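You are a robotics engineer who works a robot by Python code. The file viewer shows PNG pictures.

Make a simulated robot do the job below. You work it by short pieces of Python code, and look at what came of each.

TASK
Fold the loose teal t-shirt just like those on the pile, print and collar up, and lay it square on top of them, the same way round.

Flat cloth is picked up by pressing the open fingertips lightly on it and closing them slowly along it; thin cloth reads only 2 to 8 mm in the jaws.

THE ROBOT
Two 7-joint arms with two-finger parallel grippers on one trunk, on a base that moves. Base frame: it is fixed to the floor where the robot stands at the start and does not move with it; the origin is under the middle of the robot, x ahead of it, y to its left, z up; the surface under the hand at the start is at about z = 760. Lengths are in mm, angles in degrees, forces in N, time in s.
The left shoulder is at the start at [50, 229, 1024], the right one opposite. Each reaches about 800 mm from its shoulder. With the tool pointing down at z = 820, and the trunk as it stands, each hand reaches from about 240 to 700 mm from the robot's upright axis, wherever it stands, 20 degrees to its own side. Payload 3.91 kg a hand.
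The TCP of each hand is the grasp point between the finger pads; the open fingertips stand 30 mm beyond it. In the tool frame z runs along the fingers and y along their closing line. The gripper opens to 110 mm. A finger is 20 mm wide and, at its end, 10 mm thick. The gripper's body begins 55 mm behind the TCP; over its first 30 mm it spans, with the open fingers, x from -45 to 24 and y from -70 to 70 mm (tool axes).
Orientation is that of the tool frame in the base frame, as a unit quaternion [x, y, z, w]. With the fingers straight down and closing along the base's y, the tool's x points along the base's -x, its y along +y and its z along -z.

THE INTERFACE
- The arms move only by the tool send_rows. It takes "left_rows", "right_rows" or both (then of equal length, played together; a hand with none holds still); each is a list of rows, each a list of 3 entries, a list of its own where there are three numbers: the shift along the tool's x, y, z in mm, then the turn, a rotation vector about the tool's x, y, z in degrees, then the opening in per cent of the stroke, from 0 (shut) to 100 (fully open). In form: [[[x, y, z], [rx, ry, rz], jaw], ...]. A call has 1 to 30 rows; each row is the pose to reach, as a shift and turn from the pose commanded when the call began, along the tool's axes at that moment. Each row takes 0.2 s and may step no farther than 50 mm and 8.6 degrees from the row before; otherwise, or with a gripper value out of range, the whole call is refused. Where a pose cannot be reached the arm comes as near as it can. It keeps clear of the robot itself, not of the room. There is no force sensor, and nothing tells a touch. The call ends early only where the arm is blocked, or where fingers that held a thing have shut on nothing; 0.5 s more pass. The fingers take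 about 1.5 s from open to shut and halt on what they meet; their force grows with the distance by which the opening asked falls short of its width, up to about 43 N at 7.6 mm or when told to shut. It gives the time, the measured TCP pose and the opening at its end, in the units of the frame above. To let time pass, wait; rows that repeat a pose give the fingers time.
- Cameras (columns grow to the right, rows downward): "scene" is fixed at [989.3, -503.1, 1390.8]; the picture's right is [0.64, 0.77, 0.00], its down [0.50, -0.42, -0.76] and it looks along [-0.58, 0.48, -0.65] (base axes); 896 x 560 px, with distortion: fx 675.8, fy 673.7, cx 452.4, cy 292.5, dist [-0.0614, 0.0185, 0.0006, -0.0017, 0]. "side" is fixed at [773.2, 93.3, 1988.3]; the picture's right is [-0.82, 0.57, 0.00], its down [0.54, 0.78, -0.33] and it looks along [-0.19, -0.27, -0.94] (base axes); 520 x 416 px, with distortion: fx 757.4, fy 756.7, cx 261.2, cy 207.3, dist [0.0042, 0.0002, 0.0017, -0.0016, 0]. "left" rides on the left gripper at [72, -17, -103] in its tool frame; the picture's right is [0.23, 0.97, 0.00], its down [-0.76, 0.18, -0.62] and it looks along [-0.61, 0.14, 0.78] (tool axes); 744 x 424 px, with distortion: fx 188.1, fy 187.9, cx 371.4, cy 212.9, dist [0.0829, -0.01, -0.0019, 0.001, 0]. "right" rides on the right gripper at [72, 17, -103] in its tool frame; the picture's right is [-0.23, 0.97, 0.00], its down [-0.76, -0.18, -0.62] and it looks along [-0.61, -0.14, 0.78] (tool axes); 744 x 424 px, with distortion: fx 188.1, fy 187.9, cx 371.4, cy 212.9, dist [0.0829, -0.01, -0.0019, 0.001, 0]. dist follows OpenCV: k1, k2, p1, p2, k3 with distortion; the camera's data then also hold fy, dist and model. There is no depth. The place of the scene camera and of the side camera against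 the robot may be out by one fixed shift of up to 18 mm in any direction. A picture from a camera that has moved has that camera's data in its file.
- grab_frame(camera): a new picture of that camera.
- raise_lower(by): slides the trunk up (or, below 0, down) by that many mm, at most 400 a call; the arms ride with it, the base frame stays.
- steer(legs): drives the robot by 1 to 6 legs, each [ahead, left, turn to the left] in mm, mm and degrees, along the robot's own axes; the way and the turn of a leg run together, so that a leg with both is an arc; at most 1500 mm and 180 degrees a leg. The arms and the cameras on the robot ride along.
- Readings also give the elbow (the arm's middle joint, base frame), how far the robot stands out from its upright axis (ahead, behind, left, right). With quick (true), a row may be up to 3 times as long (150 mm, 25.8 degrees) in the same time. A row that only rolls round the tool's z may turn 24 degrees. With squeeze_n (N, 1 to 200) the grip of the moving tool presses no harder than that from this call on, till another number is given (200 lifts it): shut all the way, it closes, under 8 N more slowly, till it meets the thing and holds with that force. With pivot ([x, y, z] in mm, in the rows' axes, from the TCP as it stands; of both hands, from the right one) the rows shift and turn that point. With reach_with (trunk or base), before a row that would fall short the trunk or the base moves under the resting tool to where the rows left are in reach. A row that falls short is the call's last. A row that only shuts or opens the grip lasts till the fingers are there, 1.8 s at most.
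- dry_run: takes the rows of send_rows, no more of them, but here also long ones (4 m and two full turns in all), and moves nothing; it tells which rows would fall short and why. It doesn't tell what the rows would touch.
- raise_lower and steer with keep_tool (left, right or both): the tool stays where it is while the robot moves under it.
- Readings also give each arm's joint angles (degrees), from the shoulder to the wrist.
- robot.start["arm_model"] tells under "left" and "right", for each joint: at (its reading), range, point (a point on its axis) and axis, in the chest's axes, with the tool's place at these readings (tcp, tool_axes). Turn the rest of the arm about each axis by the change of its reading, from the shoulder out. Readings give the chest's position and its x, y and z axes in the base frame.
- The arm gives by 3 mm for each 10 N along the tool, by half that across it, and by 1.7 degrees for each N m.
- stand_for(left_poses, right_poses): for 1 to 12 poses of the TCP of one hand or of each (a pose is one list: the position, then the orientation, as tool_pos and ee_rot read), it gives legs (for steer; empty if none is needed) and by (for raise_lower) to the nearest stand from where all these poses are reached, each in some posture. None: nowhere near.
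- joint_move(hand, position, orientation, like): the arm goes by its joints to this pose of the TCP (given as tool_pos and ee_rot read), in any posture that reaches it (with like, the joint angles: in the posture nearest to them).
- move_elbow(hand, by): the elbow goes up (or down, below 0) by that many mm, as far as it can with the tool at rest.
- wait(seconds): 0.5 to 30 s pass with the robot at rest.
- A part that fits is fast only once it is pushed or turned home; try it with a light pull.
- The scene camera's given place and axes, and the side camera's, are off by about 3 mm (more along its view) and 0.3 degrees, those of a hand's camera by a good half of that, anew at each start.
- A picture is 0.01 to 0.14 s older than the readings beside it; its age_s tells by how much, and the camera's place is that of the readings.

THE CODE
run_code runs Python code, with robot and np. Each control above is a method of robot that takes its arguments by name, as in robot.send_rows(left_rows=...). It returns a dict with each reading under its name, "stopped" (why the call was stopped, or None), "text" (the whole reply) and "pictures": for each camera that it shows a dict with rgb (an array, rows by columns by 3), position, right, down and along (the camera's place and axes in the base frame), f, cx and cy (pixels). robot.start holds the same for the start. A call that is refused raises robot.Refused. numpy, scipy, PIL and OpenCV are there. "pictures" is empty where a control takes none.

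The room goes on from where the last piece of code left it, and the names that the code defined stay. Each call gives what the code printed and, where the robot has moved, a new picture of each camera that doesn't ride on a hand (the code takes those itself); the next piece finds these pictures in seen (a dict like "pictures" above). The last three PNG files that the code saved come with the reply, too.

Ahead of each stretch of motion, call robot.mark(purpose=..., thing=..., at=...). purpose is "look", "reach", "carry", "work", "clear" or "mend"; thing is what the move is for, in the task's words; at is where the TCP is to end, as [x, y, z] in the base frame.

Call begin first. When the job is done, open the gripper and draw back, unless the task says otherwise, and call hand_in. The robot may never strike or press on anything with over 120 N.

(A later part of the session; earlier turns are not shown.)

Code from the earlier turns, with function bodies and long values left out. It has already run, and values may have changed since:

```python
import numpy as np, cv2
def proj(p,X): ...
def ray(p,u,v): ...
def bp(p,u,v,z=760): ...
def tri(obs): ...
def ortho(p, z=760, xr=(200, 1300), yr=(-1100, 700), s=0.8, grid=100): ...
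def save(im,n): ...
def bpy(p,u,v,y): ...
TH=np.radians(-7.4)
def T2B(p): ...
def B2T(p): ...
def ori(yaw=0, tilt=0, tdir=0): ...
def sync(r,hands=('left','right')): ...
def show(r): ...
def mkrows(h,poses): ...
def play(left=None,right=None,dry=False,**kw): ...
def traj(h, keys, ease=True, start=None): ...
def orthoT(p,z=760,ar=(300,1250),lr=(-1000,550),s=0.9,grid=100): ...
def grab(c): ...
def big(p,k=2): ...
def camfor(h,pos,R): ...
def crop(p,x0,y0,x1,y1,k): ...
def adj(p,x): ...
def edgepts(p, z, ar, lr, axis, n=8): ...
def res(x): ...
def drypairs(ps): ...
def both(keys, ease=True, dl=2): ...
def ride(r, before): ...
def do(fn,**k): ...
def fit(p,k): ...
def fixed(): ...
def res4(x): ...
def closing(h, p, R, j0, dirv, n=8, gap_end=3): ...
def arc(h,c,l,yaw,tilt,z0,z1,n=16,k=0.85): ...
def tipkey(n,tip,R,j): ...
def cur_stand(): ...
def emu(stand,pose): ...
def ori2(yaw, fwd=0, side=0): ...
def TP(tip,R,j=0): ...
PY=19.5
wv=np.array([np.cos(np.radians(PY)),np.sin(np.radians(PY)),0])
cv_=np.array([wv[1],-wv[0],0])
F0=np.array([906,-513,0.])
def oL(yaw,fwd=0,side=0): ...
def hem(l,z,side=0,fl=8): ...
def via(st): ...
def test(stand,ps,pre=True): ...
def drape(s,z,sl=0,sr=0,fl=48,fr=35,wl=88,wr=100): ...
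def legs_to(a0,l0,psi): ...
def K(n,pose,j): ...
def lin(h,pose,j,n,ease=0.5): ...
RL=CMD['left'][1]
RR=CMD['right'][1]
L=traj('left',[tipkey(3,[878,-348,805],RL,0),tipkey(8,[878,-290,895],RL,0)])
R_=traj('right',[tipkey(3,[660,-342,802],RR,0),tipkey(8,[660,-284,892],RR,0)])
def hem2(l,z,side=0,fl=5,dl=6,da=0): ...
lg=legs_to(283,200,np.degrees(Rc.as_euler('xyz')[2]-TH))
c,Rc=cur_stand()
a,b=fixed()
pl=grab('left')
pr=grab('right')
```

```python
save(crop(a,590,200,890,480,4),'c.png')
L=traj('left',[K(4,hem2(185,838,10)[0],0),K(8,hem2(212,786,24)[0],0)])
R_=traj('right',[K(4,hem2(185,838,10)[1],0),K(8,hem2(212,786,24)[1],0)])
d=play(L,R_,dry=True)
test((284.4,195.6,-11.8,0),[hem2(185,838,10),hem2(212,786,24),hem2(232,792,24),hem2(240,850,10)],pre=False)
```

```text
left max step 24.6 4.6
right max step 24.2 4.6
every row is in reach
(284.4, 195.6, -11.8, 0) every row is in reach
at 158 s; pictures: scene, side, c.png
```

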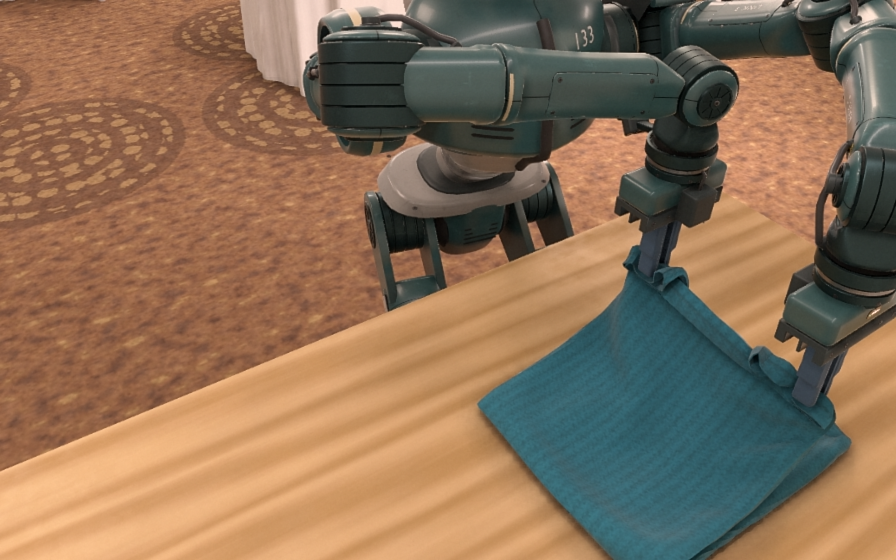

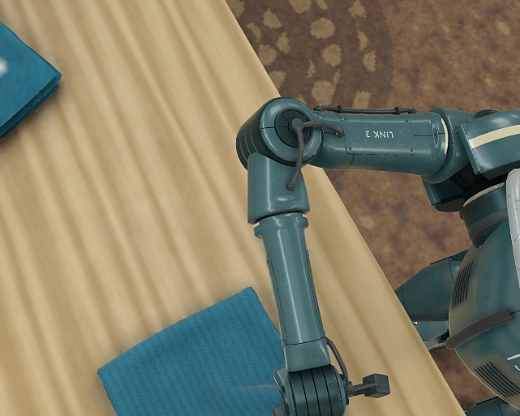

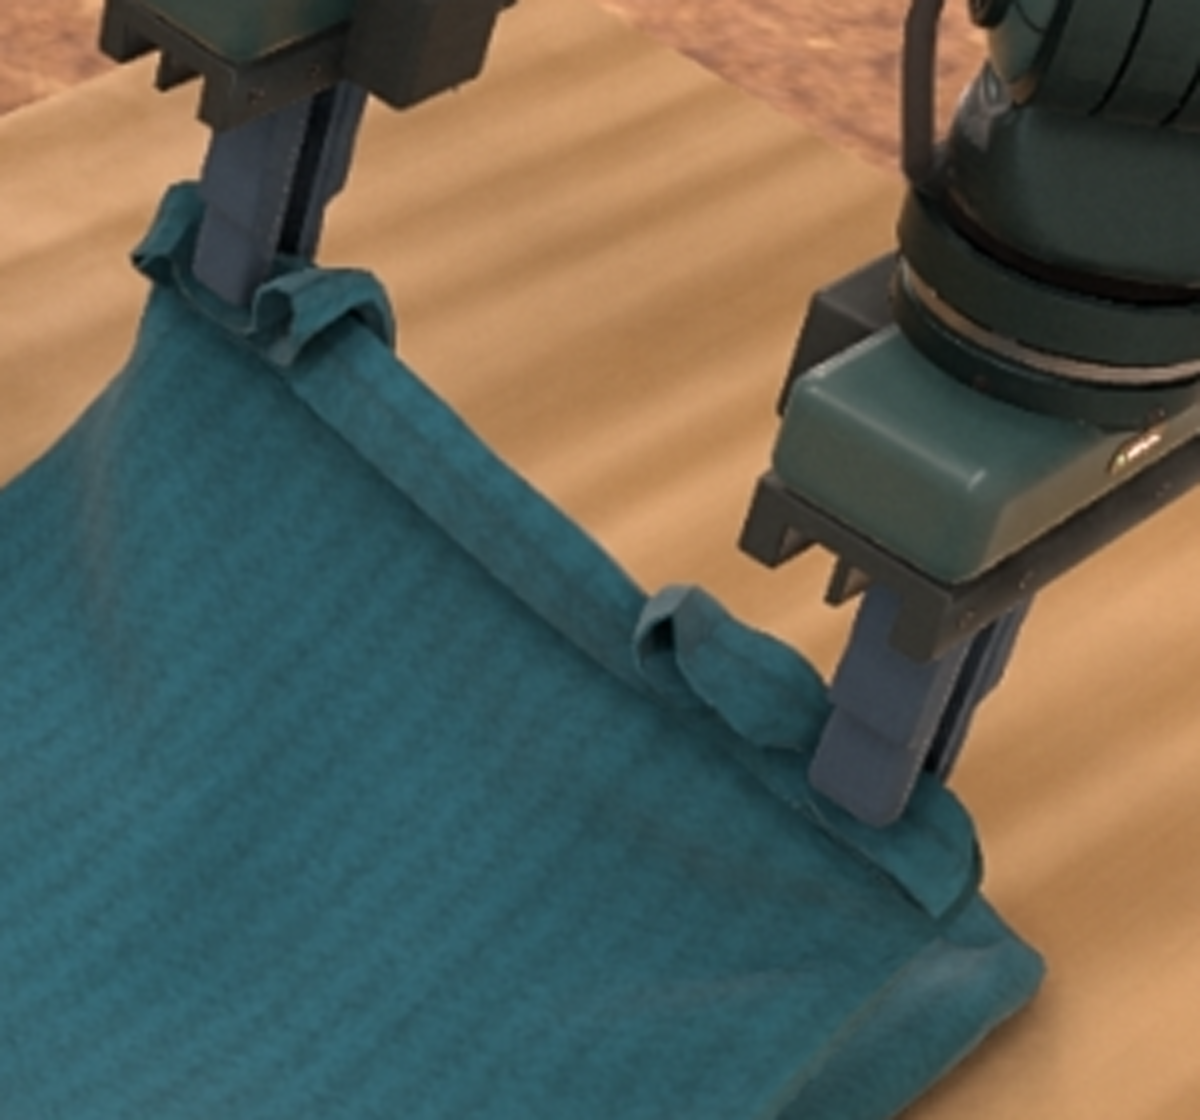

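```python
ks=[(4,hem2(183,840,8),0),(8,hem2(211,789,15),0),(11,hem2(226,790,11),32),(14,hem2(258,793,4),34),(18,hem2(262,850,0),36)]
L=traj('left',[K(n,p[0],j) for n,p,j in ks]);R_=traj('right',[K(n,p[1],j) for n,p,j in ks])
d=play(L,R_,dry=True)
if 'every row' in d['text']:
    r=play(L[:8],R_[:8])
    a,b=fixed();save(crop(a,590,240,890,520,4),'c.png')
    save(np.hstack([orthoT(a,775,(500,1100),(-300,400),1.0),orthoT(b,775,(500,1100),(-300,400),1.0)]),'o.png')
    pl=grab('left');pr=grab('right')
    save(np.vstack([big(pl,1.6),big(pr,1.6)]),'h.png')
```

```text
left max step 23.4 2.7
right max step 23.0 2.7
every row is in reach
t 160.1 stopped None
left T [874.5 218.3 817.6] cmd [875.4 218.7 817.9] gap 7.0 dR 0.2 q [106.6, 28.8, -121.8, 78.0, -64.2, 56.2, 51.6] elb [ 673.  485. 1092.]
right T [659.9 223.8 814.7] cmd [660.  224.8 815. ] gap 7.7 dR 0.4 q [105.6, -14.7, -109.3, 81.9, -73.5, 84.3, -100.4] elb [ 586.   -3. 1095.]
base [309.7, 154.6, -19.3] chest [307.0, 156.4, 1022.2]
at 160 s; pictures: scene, side, c.png, o.png, h.png
```

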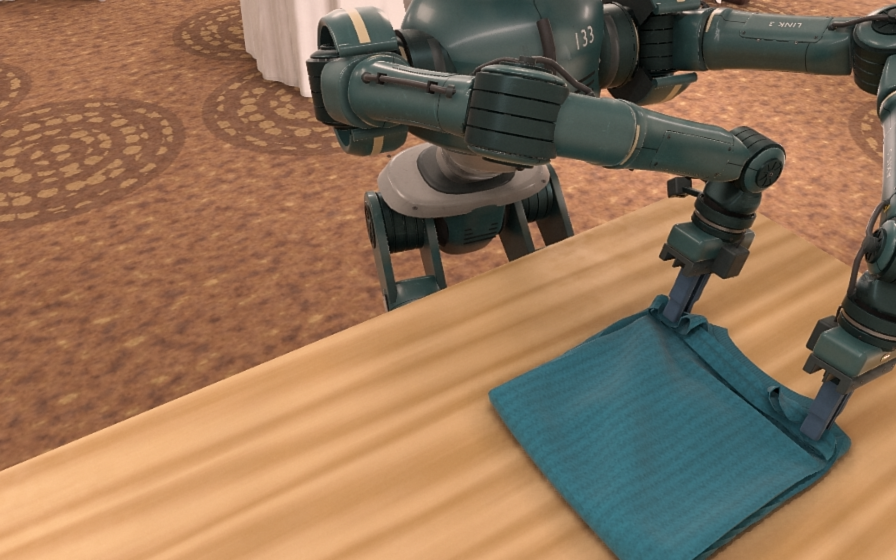

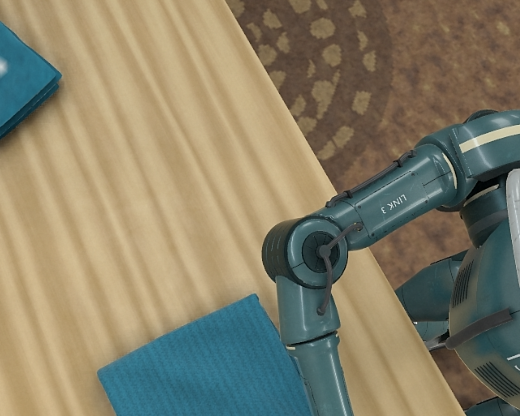

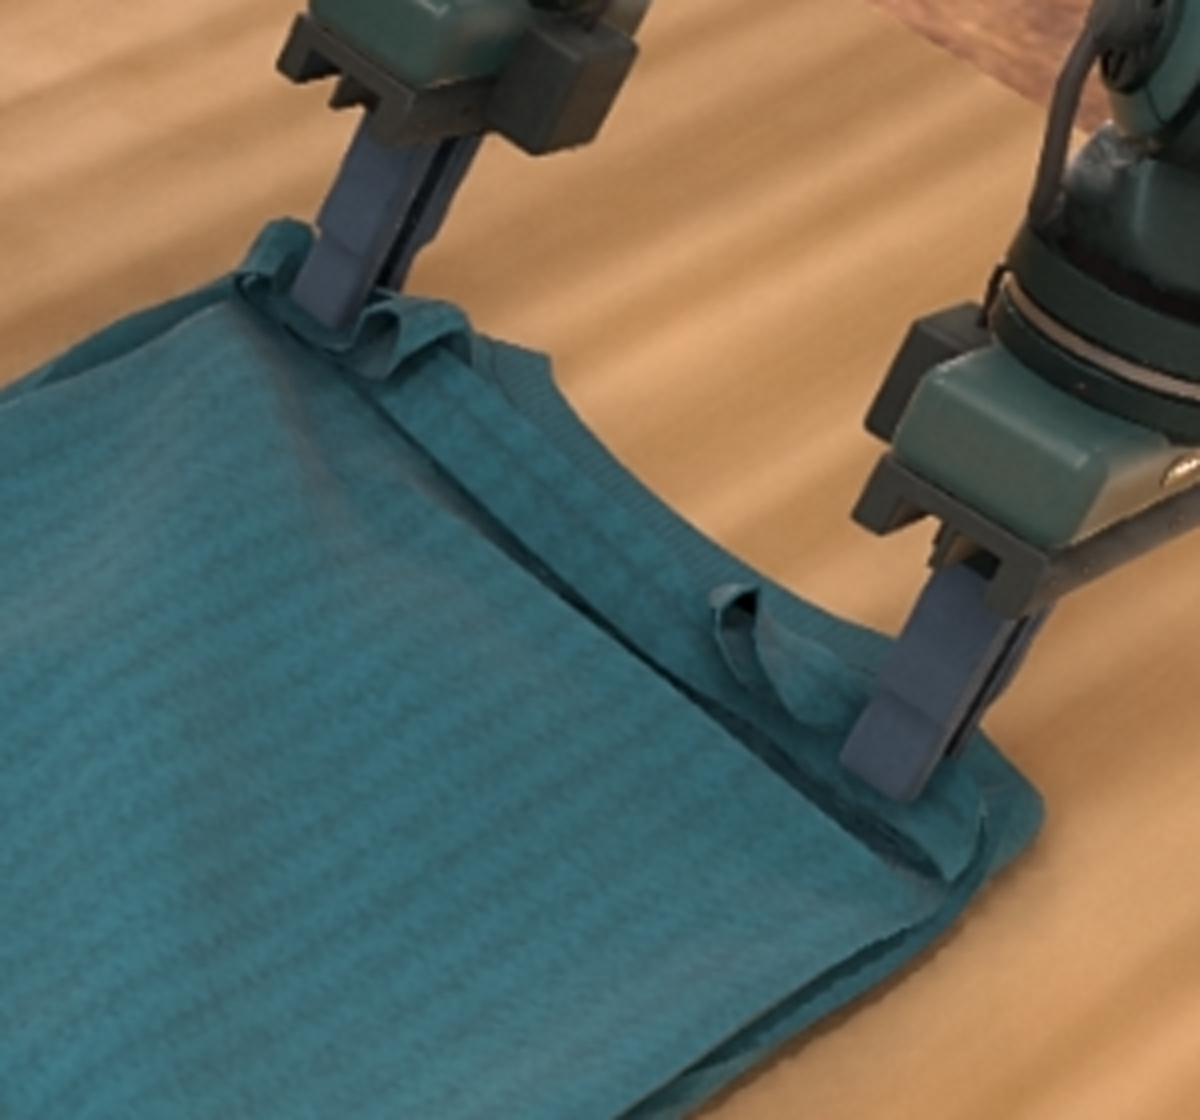

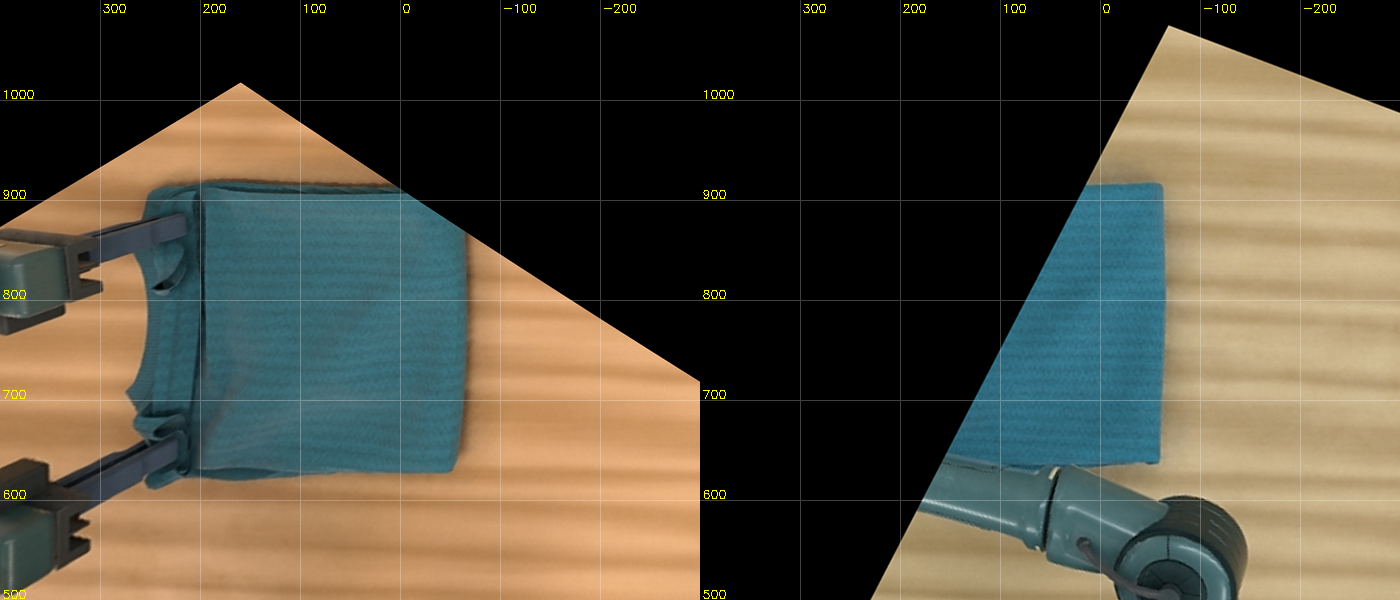

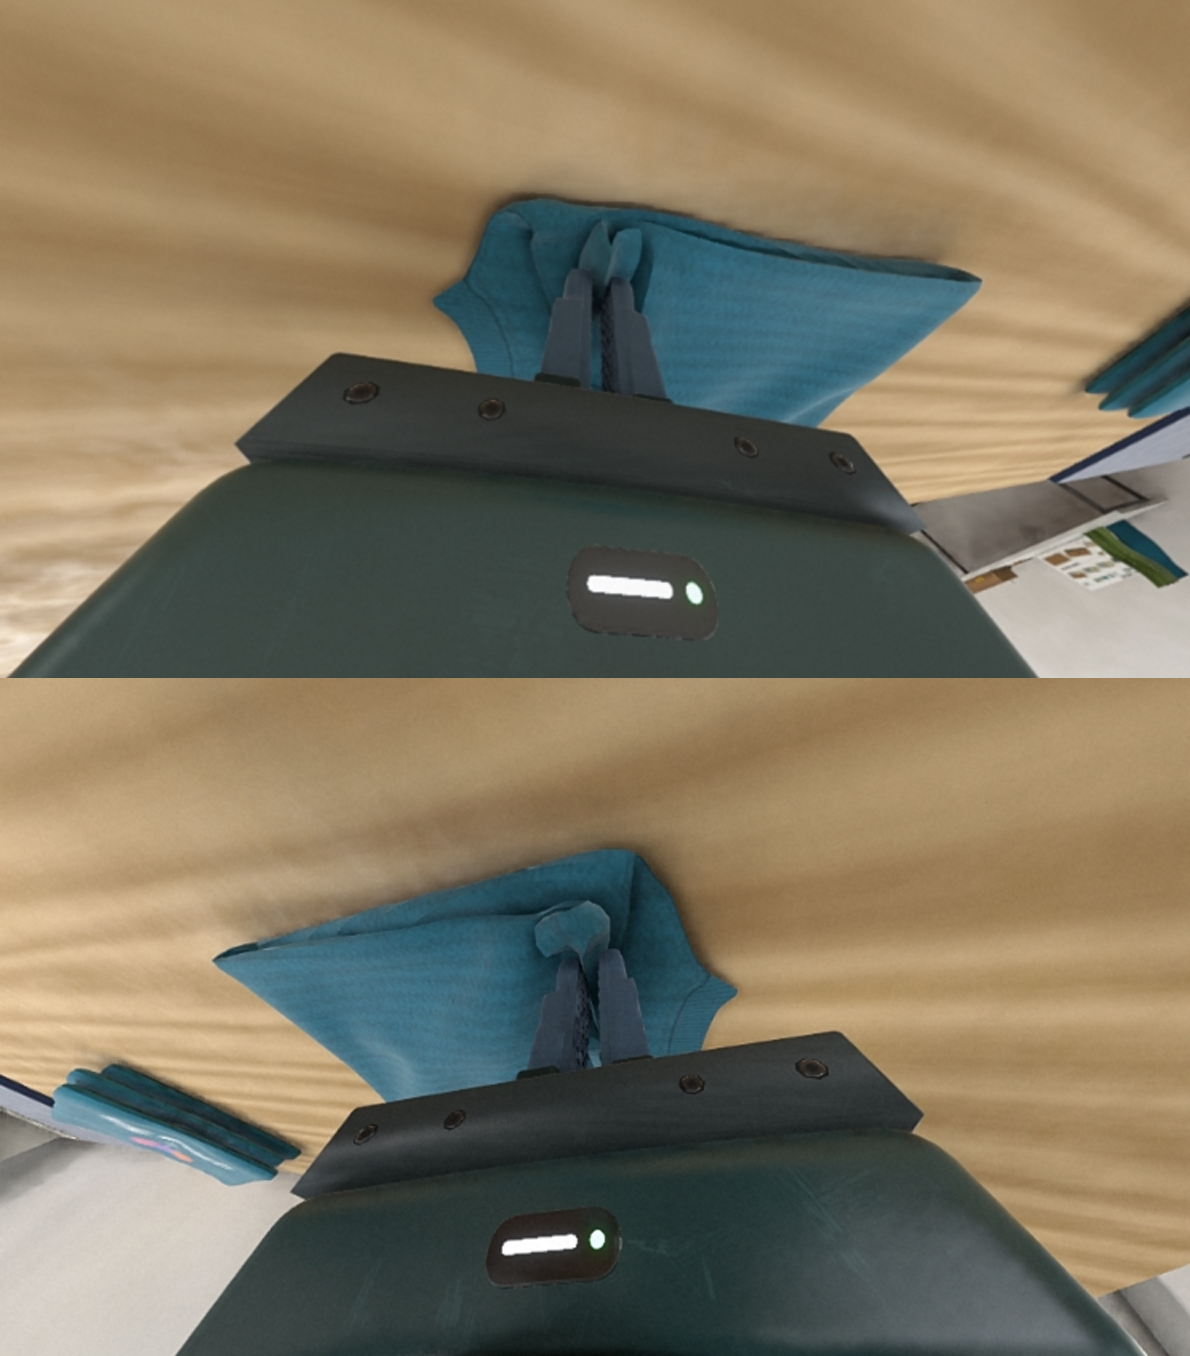

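```python
robot.mark(purpose='clear',thing='hem of the t-shirt',at=R_[-1][0].round().tolist())
r=play(L[8:],R_[8:])
a,b=fixed();save(crop(a,590,240,890,520,4),'c.png')
save(np.hstack([orthoT(a,775,(500,1100),(-300,400),1.0),orthoT(b,775,(500,1100),(-300,400),1.0)]),'o.png')
pl=grab('left');pr=grab('right')
save(np.vstack([big(pl,1.6),big(pr,1.6)]),'h.png')
```

```text
t 162.6 stopped None
left T [874.6 261.9 879.7] cmd [875.4 262.  879.9] gap 38.1 dR 0.2 q [116.0, 26.9, -124.7, 77.1, -65.9, 72.3, 52.5] elb [ 661.  478. 1136.]
right T [660.6 267.4 877.2] cmd [660. 268. 877.] gap 38.1 dR 0.1 q [108.3, -11.4, -99.5, 82.3, -70.2, 79.9, -101.4] elb [ 582.  -19. 1113.]
base [309.7, 154.6, -19.3] chest [307.2, 156.6, 1021.4]
at 163 s; pictures: scene, side, c.png, o.png, h.png
```

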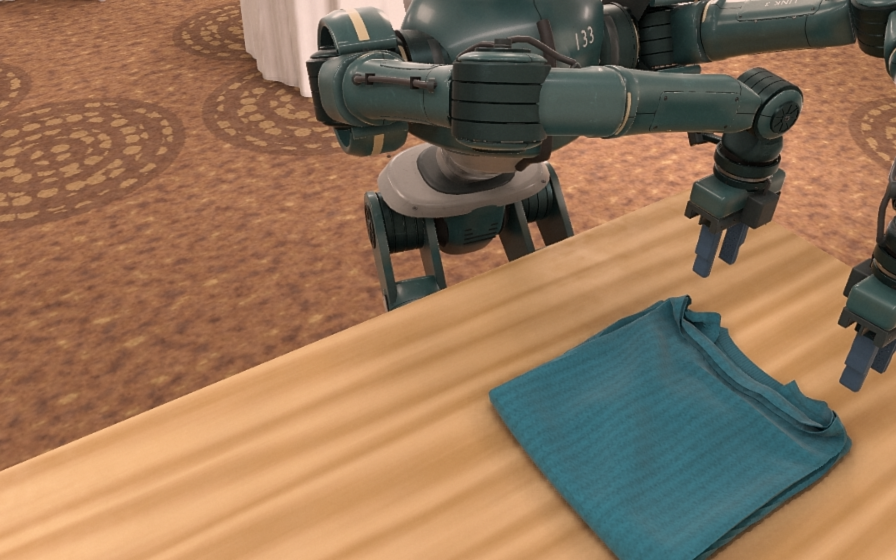

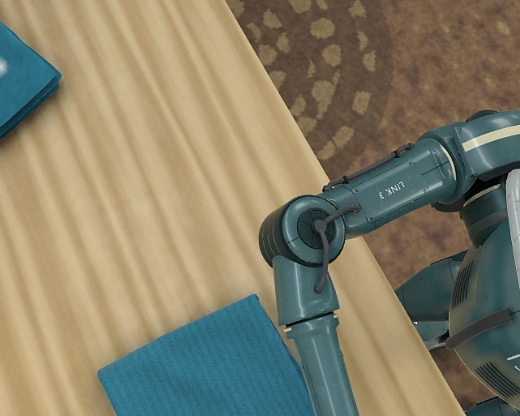

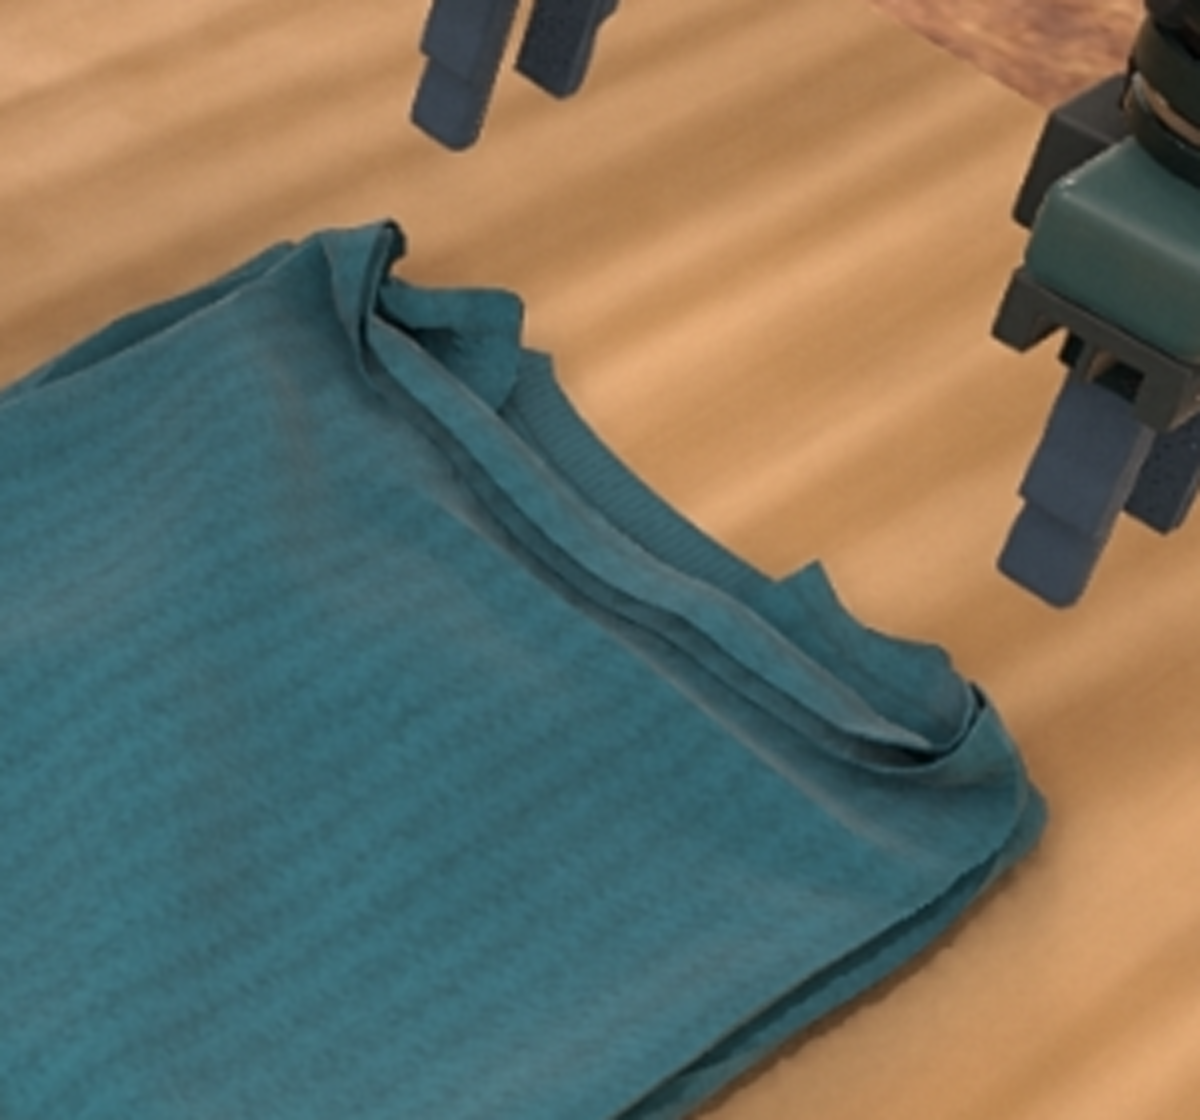

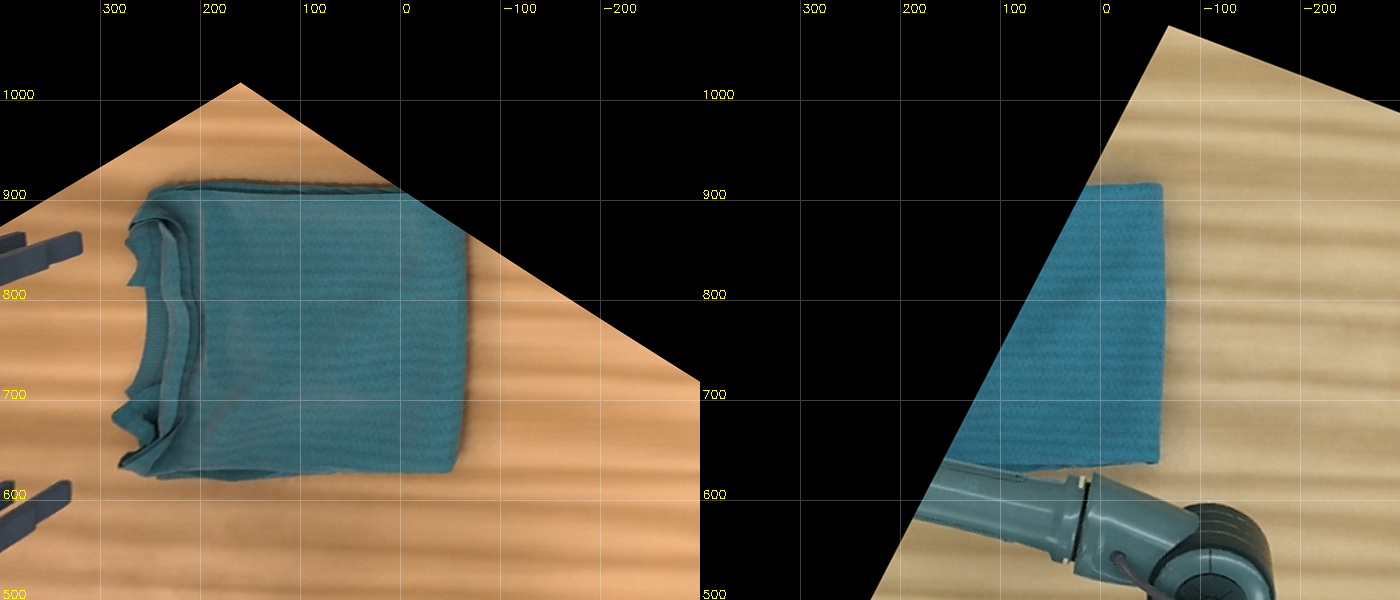

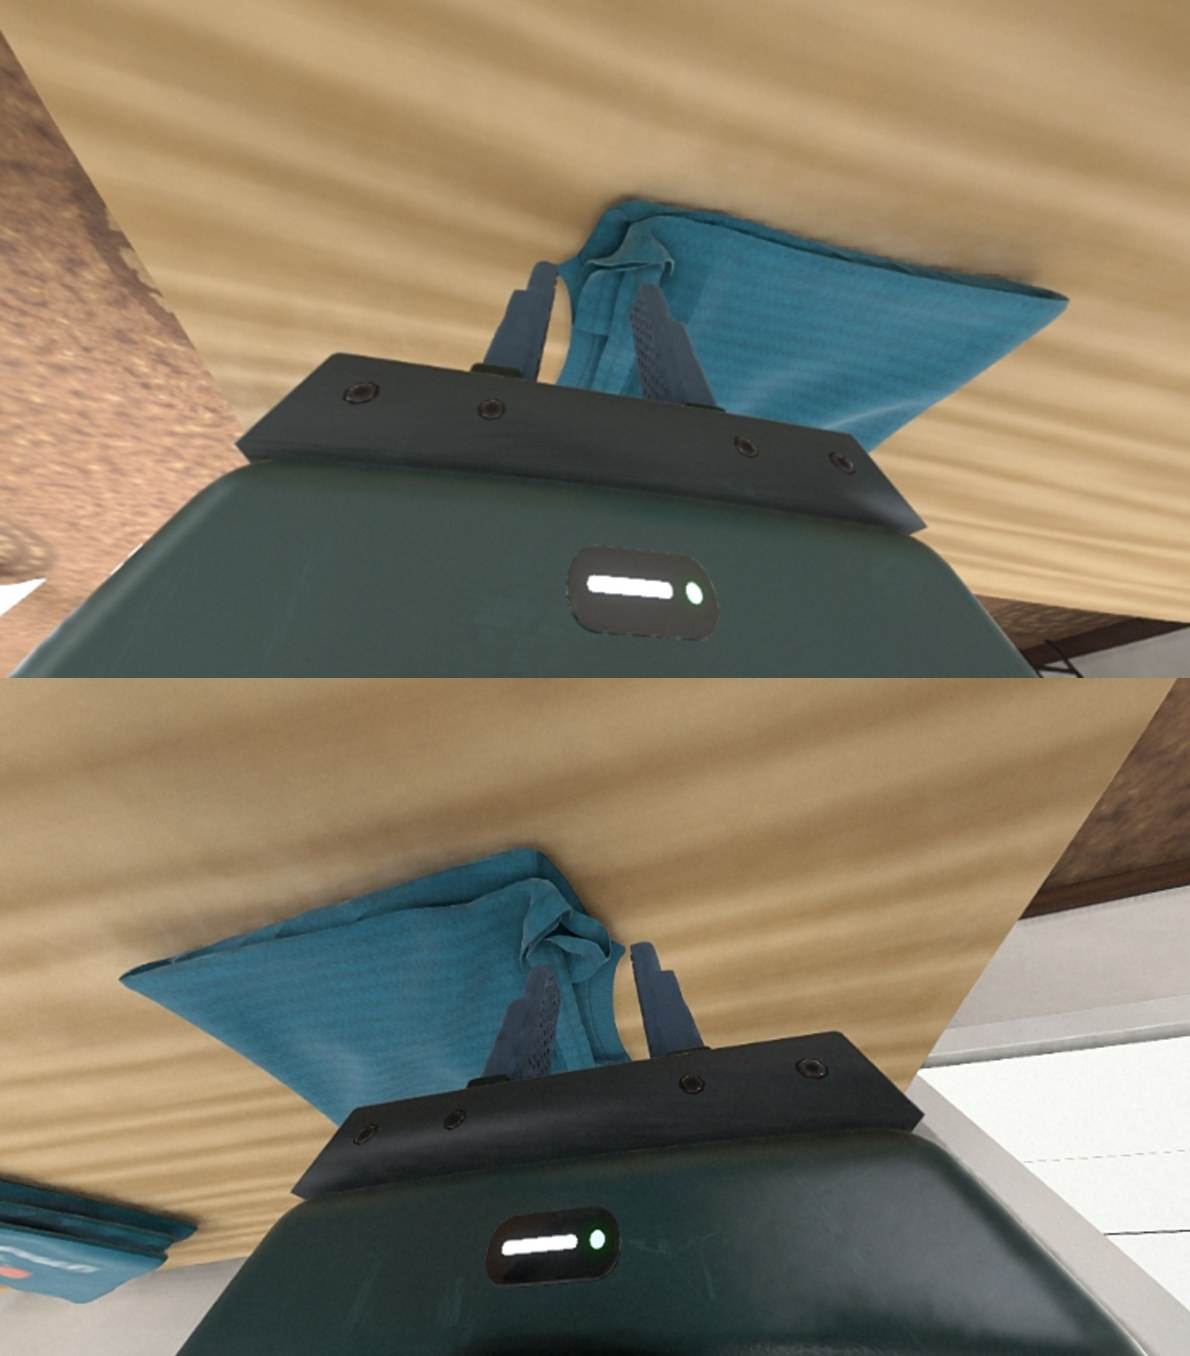

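```python
a,b=fixed()
def overlay(p,x0,y0,x1,y1,k,lines):
    im=crop(p,x0,y0,x1,y1,k).copy()
    for P,col,lab in lines:
        u,v=proj(p,np.array(P));pts=np.c_[(u-x0+.5)*k,(v-y0+.5)*k].astype(np.int32)
        cv2.polylines(im,[pts],False,col,1)
        if lab:cv2.putText(im,lab,tuple(int(x) for x in pts[-1]),0,0.45,col,1)
    return im
c,Rc=cur_stand()
def RB(x,y,z): return np.array([c[0],c[1],0])+Rc.apply([x,y,z])
lines=[([RB(0,0,z) for z in (300,1000)],(255,255,0),'axis')]
for z in (400,500,600,700,800): lines.append(([RB(-100,-130,z),RB(0,-130,z),RB(200,-130,z)],(255,0,255),str(z)))
for x in (0,100,200): lines.append(([RB(x,-130,800),RB(x,-130,400)],(0,255,255),'x%d'%x))
save(overlay(a,330,110,630,340,4,lines),'c.png')
save(overlay(b,340,170,520,416,4,lines),'d.png')
print(robot.start['text'][:3000])
```

```text
clock: 0.0
left_tool_pos: [515.6, 68.0, 1087.1]
left_ee_rot: [-0.003, 1.0, 0.0, 0.004]
left_finger_gap: 110.1
left_joint angles: [130.7, 9.0, -114.7, 58.2, -48.1, 98.2, -136.4]
left_elbow: [289.8, 260.1, 1219.1]
right_tool_pos: [357.6, -215.5, 1100.0]
right_ee_rot: [0.0, 1.0, -0.003, -0.003]
right_finger_gap: 110.1
right_joint angles: [153.4, 44.5, -119.8, 103.9, -45.1, 99.7, -128.9]
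right_elbow: [163.0, -434.1, 1228.1]
trunk travel left (down, up): [-244.0, 259.0]
robot x, y, heading: [-0.4, -0.8, 0.0]
stands out: [560.0, 300.0, 330.0, 510.0]
chest position: [0.0, 0.1, 1024.1]
chest axes: [[1.0, 0.0, 0.0], [0.0, 1.0, 0.0], [0.0, 0.0, 1.0]]
at 163 s; pictures: c.png, d.png
```

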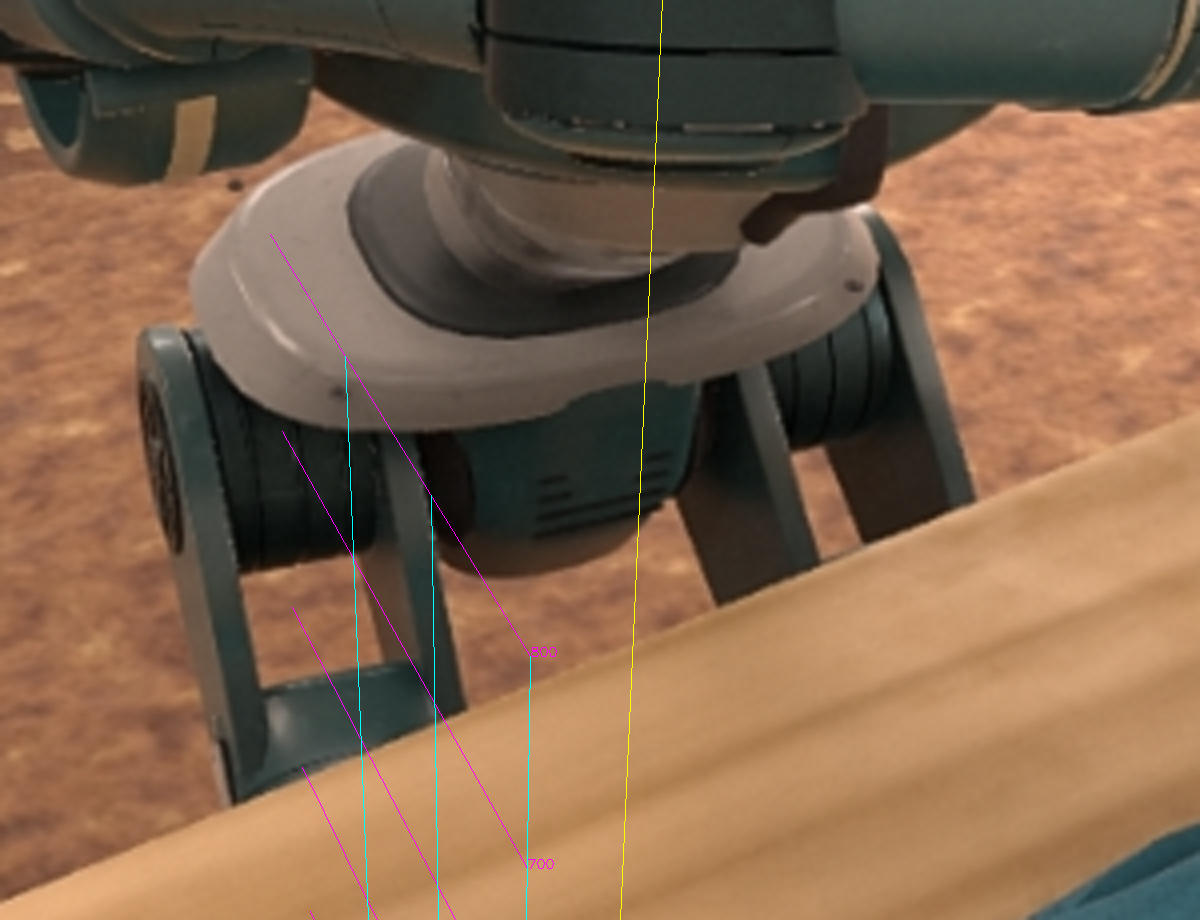

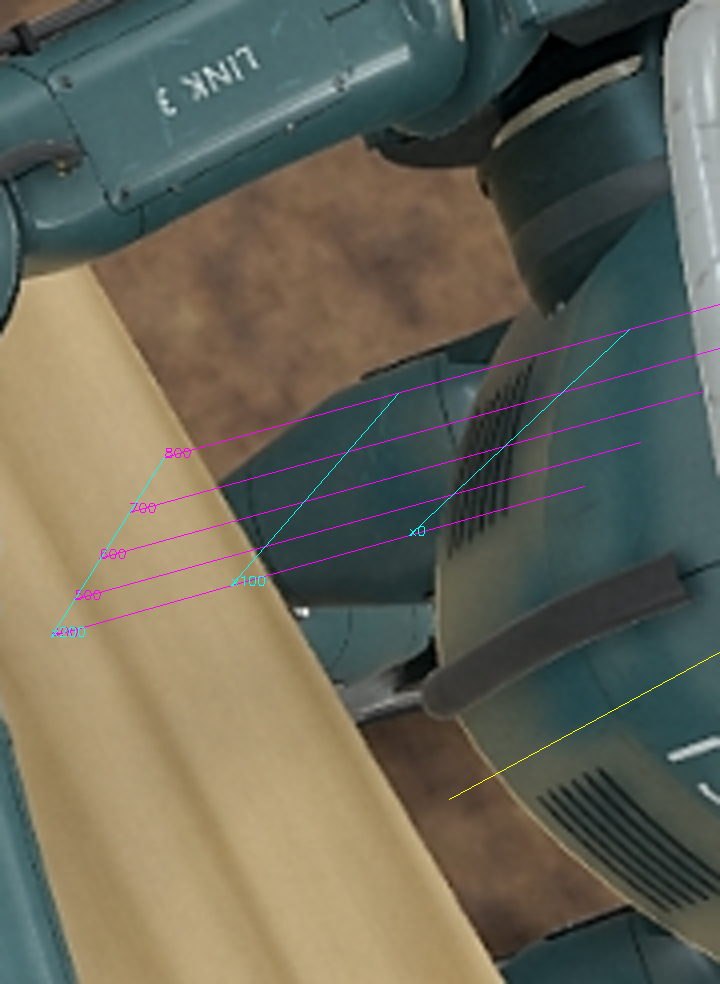

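```python
print(robot.start['pictures'].keys())
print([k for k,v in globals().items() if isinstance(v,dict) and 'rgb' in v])
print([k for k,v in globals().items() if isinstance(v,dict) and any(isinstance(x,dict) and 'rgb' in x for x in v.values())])
for k,v in list(globals().items()):
    if isinstance(v,dict) and 'rgb' in v and v['rgb'].shape[1]==744: print(k,B2T(v['position']).round(),B2T(v['along']).round(2))
P=robot.start['pictures']
if 'right' in P: save(np.vstack([big(P['left'],1.8),big(P['right'],1.8)]),'h.png')
```

```text
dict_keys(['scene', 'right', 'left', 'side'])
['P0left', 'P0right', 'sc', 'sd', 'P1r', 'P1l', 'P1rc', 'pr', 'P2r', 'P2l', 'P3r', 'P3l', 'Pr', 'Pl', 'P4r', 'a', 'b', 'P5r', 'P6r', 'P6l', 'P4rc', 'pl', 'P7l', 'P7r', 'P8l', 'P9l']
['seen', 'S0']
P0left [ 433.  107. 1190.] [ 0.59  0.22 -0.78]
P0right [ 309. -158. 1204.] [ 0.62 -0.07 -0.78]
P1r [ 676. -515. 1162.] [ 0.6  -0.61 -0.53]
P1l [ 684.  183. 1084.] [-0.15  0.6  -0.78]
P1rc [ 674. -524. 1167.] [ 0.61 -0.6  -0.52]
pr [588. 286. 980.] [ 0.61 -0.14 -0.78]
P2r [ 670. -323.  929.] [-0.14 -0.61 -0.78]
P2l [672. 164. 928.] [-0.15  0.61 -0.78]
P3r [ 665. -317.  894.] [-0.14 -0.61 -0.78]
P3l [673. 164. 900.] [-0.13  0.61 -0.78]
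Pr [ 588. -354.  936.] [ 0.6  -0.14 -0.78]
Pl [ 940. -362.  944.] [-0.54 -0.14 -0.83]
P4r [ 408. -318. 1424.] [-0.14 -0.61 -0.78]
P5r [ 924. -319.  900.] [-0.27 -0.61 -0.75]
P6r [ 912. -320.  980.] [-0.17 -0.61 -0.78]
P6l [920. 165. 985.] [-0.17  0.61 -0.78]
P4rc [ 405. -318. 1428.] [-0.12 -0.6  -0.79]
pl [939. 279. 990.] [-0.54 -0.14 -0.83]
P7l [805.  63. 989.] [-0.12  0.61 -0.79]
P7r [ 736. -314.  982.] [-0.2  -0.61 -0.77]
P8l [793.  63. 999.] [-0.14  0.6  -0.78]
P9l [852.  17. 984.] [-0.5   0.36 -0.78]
at 163 s; pictures: h.png
```

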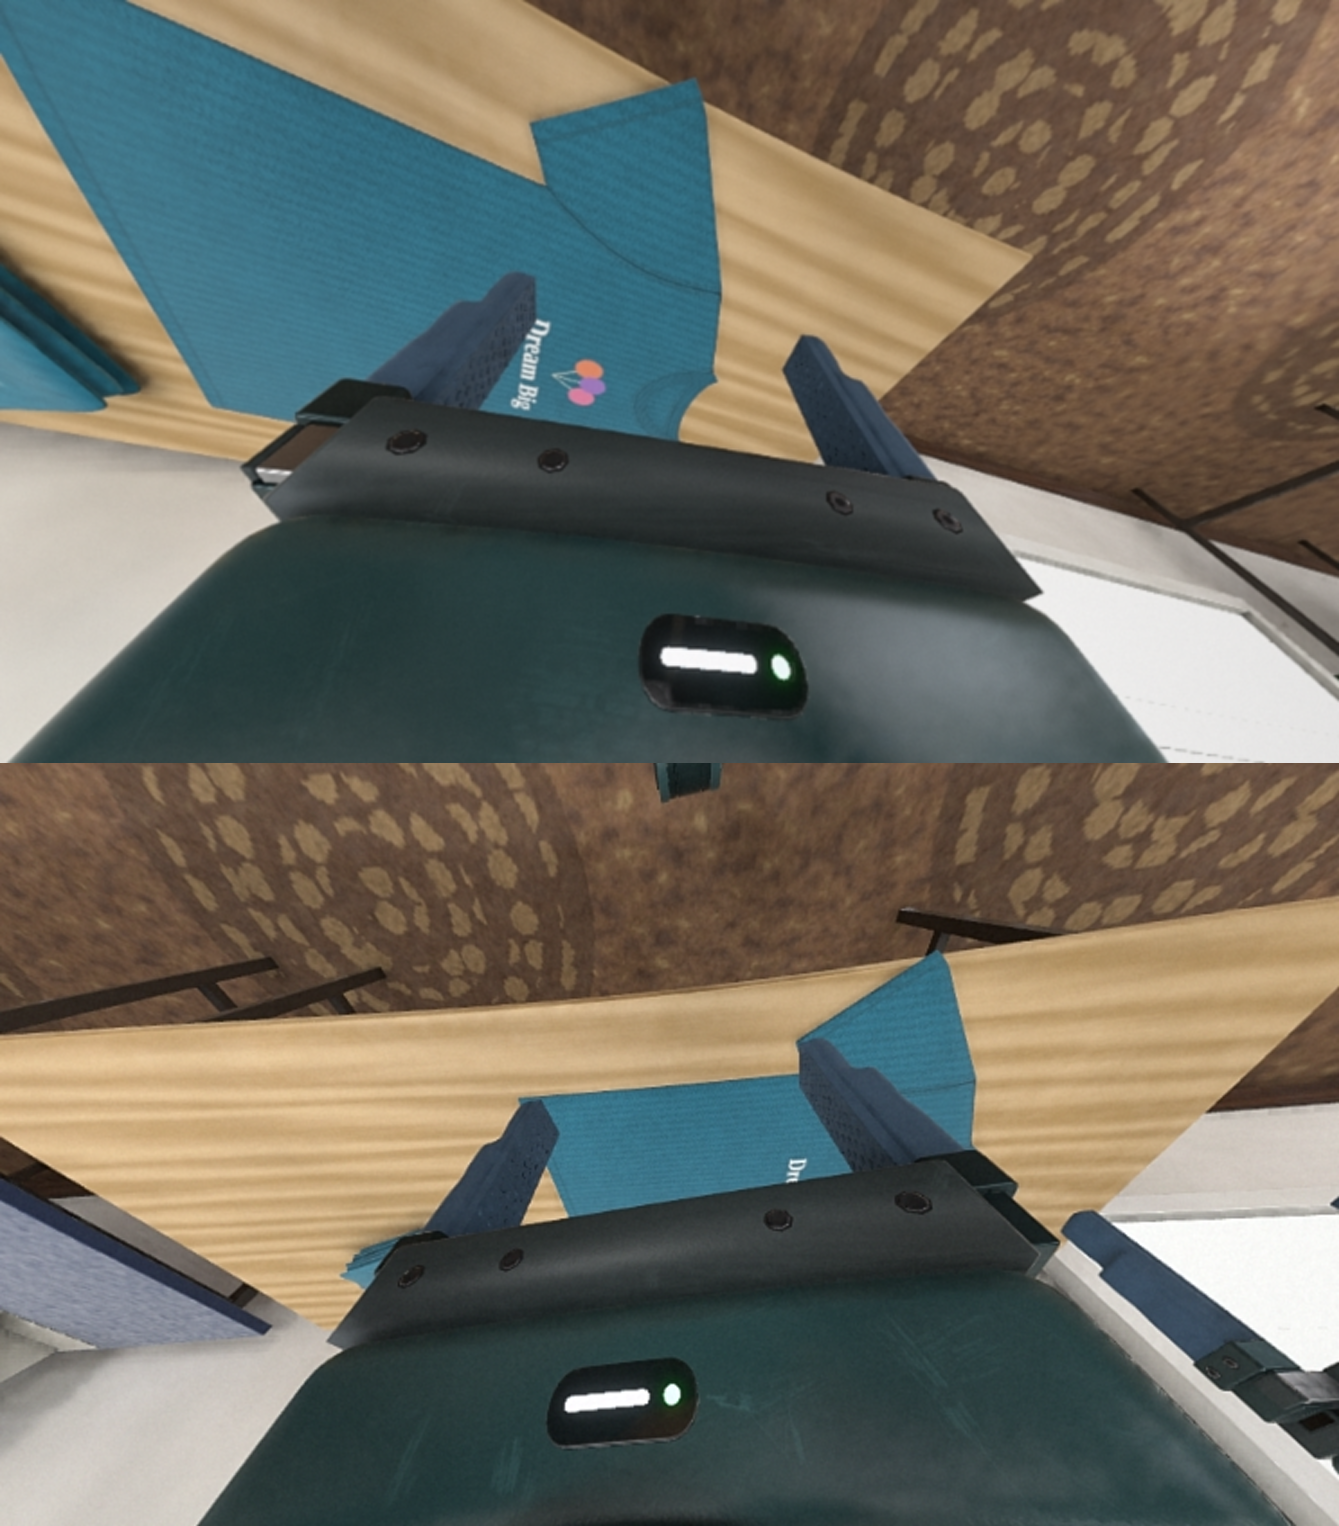

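```python
print(PY,wv,cv_,F0)
import re,io,contextlib
def q(stand,ps):
    Ls=[emu(stand,p[0]) for p in ps];Rs=[emu(stand,p[1]) for p in ps]
    d=robot.dry_run(left_rows=mkrows('left',Ls),right_rows=mkrows('right',Rs))
    t=re.sub(r'; (no clear|another|with reach_with|it does|the last pose)[^\n]*','',d['text']).replace('\n',' | ').replace('(1 is at the shoulder)','').replace('would fall short','')
    return t
for l0 in (-760,-800):
  for fl in (48,58):
    for sl in (0,20):
      for wl in (88,70):
        print(l0,fl,sl,wl,q((284,l0,-12,240),[drape(350,1130,sl,-10,fl=fl,wl=wl,wr=100)]))
```

```text
19.5 [0.94264149 0.33380686 0.        ] [ 0.33380686 -0.94264149  0.        ] [ 906. -513.    0.]
-760 48 0 88 left hand : row 1 (row 1: the arm is stretched; short by 58.0 mm and 11.0 degrees
-760 48 0 70 left hand : row 1 (row 1: the arm is stretched; short by 42.0 mm and 8.0 degrees
-760 48 20 88 left hand : row 1 (row 1: joint 4 at its end ; short by 10.0 mm and 2.0 degrees
-760 48 20 70 every row is in reach
-760 58 0 88 left hand : row 1 (row 1: the arm would meet the other arm; short by 47.0 mm and 11.0 degrees
-760 58 0 70 left hand : row 1 (row 1: the arm would meet the other arm; short by 58.0 mm and 14.0 degrees | right hand : row 1 (row 1: the arm would meet the other arm; short by 81.0 mm and 10.0 degrees
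-760 58 20 88 left hand : row 1 (row 1: the arm would meet the other arm; short by 18.0 mm and 5.0 degrees | right hand : row 1 (row 1: the arm would meet the other arm; short by 21.0 mm and 3.0 degrees
-760 58 20 70 every row is in reach
-800 48 0 88 left hand : row 1 (row 1: the arm is stretched; short by 34.0 mm and 7.0 degrees
-800 48 0 70 left hand : row 1 (row 1: the arm is stretched; short by 18.0 mm and 4.0 degrees
-800 48 20 88 every row is in reach
-800 48 20 70 every row is in reach
-800 58 0 88 left hand : row 1 (row 1: the arm would meet the other arm; short by 39.0 mm and 10.0 degrees | right hand : row 1 (row 1: the arm would meet the other arm; short by 34.0 mm and 4.0 degrees
-800 58 0 70 left hand : row 1 (row 1: the arm would meet the other arm; short by 52.0 mm and 14.0 degrees | right hand : row 1 (row 1: the arm would meet the other arm; short by 75.0 mm and 10.0 degrees
-800 58 20 88 left hand : row 1 (row 1: the arm would meet the other arm; short by 10.0 mm and 3.0 degrees | right hand : row 1 (row 1: the arm would meet the other arm; short by 27.0 mm and 4.0 degrees
-800 58 20 70 every row is in reach
at 163 s; pictures: scene, side
```

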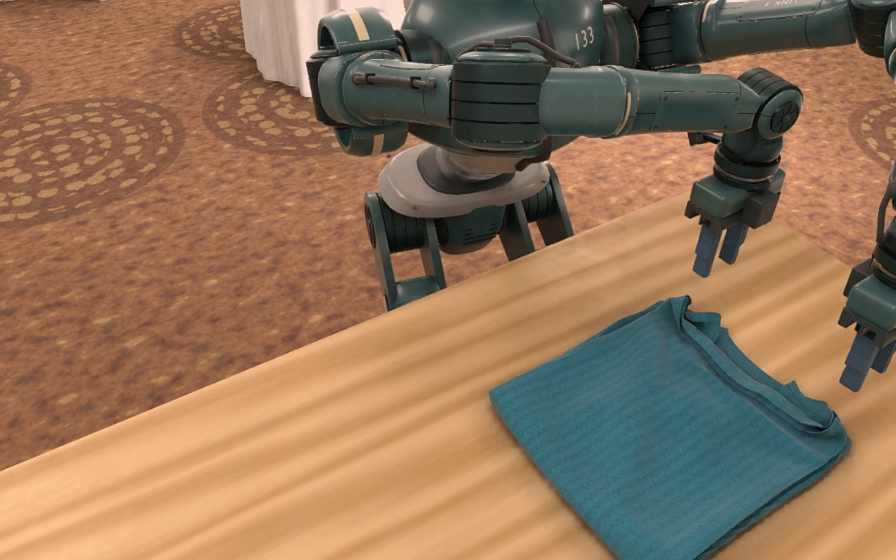

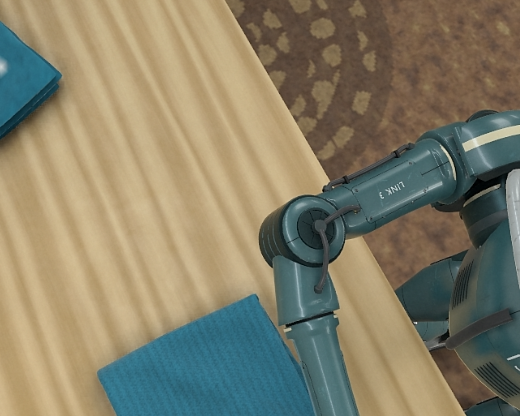

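```python
def path(fl,fr,sl,sr,wl=88,wr=100):
    return [drape(365,1160,sl,sr,fl,fr,wl,wr),drape(345,1120,sl,sr,fl,fr,wl,wr),drape(280,1055,sl,sr,fl,fr,wl,wr),drape(200,985,sl,sr,fl,fr,wl,wr),drape(130,915,sl,sr,fl,fr,wl,wr),drape(70,860,sl,sr,fl,fr,wl,wr),drape(20,822,sl,sr,fl,fr,wl,wr)]
for st in [(284,-790,-12,240),(284,-790,-12,160),(284,-760,-12,160),(284,-720,-12,160)]:
  for (fl,fr,sl,sr) in [(48,35,30,-10),(48,35,30,0),(45,30,40,0),(50,30,35,-10)]:
    print(st,(fl,fr,sl,sr),q(st,path(fl,fr,sl,sr)))
```

```text
(284, -790, -12, 240) (48, 35, 30, -10) right hand : row 6, 7 (row 6: joint 2 at its end ; short by 35.0 mm and 0.0 degrees
(284, -790, -12, 240) (48, 35, 30, 0) right hand : row 6, 7 (row 6: joint 2 at its end ; short by 64.0 mm and 0.0 degrees
(284, -790, -12, 240) (45, 30, 40, 0) right hand : row 5, 6, 7 (row 5: joint 2 at its end ; short by 6.0 mm and 0.0 degrees
(284, -790, -12, 240) (50, 30, 35, -10) left hand : row 5, 6, 7 (row 5: joint 5 at its end ; short by 45.0 mm and 0.0 degrees | right hand : row 6, 7 (row 6: joint 2 at its end ; short by 55.0 mm and 0.0 degrees
(284, -790, -12, 160) (48, 35, 30, -10) right hand : row 6, 7 (row 6: joint 2 at its end ; short by 7.0 mm and 0.0 degrees
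(284, -790, -12, 160) (48, 35, 30, 0) right hand : row 6, 7 (row 6: joint 2 at its end ; short by 41.0 mm and 0.0 degrees
(284, -790, -12, 160) (45, 30, 40, 0) right hand : row 6, 7 (row 6: joint 2 at its end ; short by 64.0 mm and 0.0 degrees
(284, -790, -12, 160) (50, 30, 35, -10) right hand : row 6, 7 (row 6: joint 2 at its end ; short by 27.0 mm and 0.0 degrees
(284, -760, -12, 160) (48, 35, 30, -10) left hand : row 1 (row 1: the arm is stretched; short by 16.0 mm and 3.0 degrees | right hand : row 7 (row 7: joint 2 at its end ; short by 25.0 mm and 0.0 degrees
(284, -760, -12, 160) (48, 35, 30, 0) left hand : row 1 (row 1: the arm is stretched; short by 16.0 mm and 3.0 degrees | right hand : row 7 (row 7: joint 2 at its end ; short by 58.0 mm and 0.0 degrees
(284, -760, -12, 160) (45, 30, 40, 0) right hand : row 6, 7 (row 6: joint 2 at its end ; short by 16.0 mm and 0.0 degrees
(284, -760, -12, 160) (50, 30, 35, -10) left hand : row 6 (row 6: joint 5 at its end ; short by 16.0 mm and 0.0 degrees | right hand : row 7 (row 7: joint 2 at its end ; short by 45.0 mm and 0.0 degrees
(284, -720, -12, 160) (48, 35, 30, -10) left hand : row 1, 2, 7 (row 1: the arm is stretched; short by 45.0 mm and 8.0 degrees
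(284, -720, -12, 160) (48, 35, 30, 0) left hand : row 1, 2, 7 (row 1: the arm is stretched; short by 45.0 mm and 8.0 degrees
(284, -720, -12, 160) (45, 30, 40, 0) left hand : row 1 (row 1: the arm is stretched; short by 21.0 mm and 4.0 degrees | right hand : row 7 (row 7: joint 2 at its end ; short by 19.0 mm and 0.0 degrees
(284, -720, -12, 160) (50, 30, 35, -10) left hand : row 1, 6, 7 (row 1: the arm is stretched; short by 27.0 mm and 6.0 degrees
at 163 s; pictures: scene, side
```

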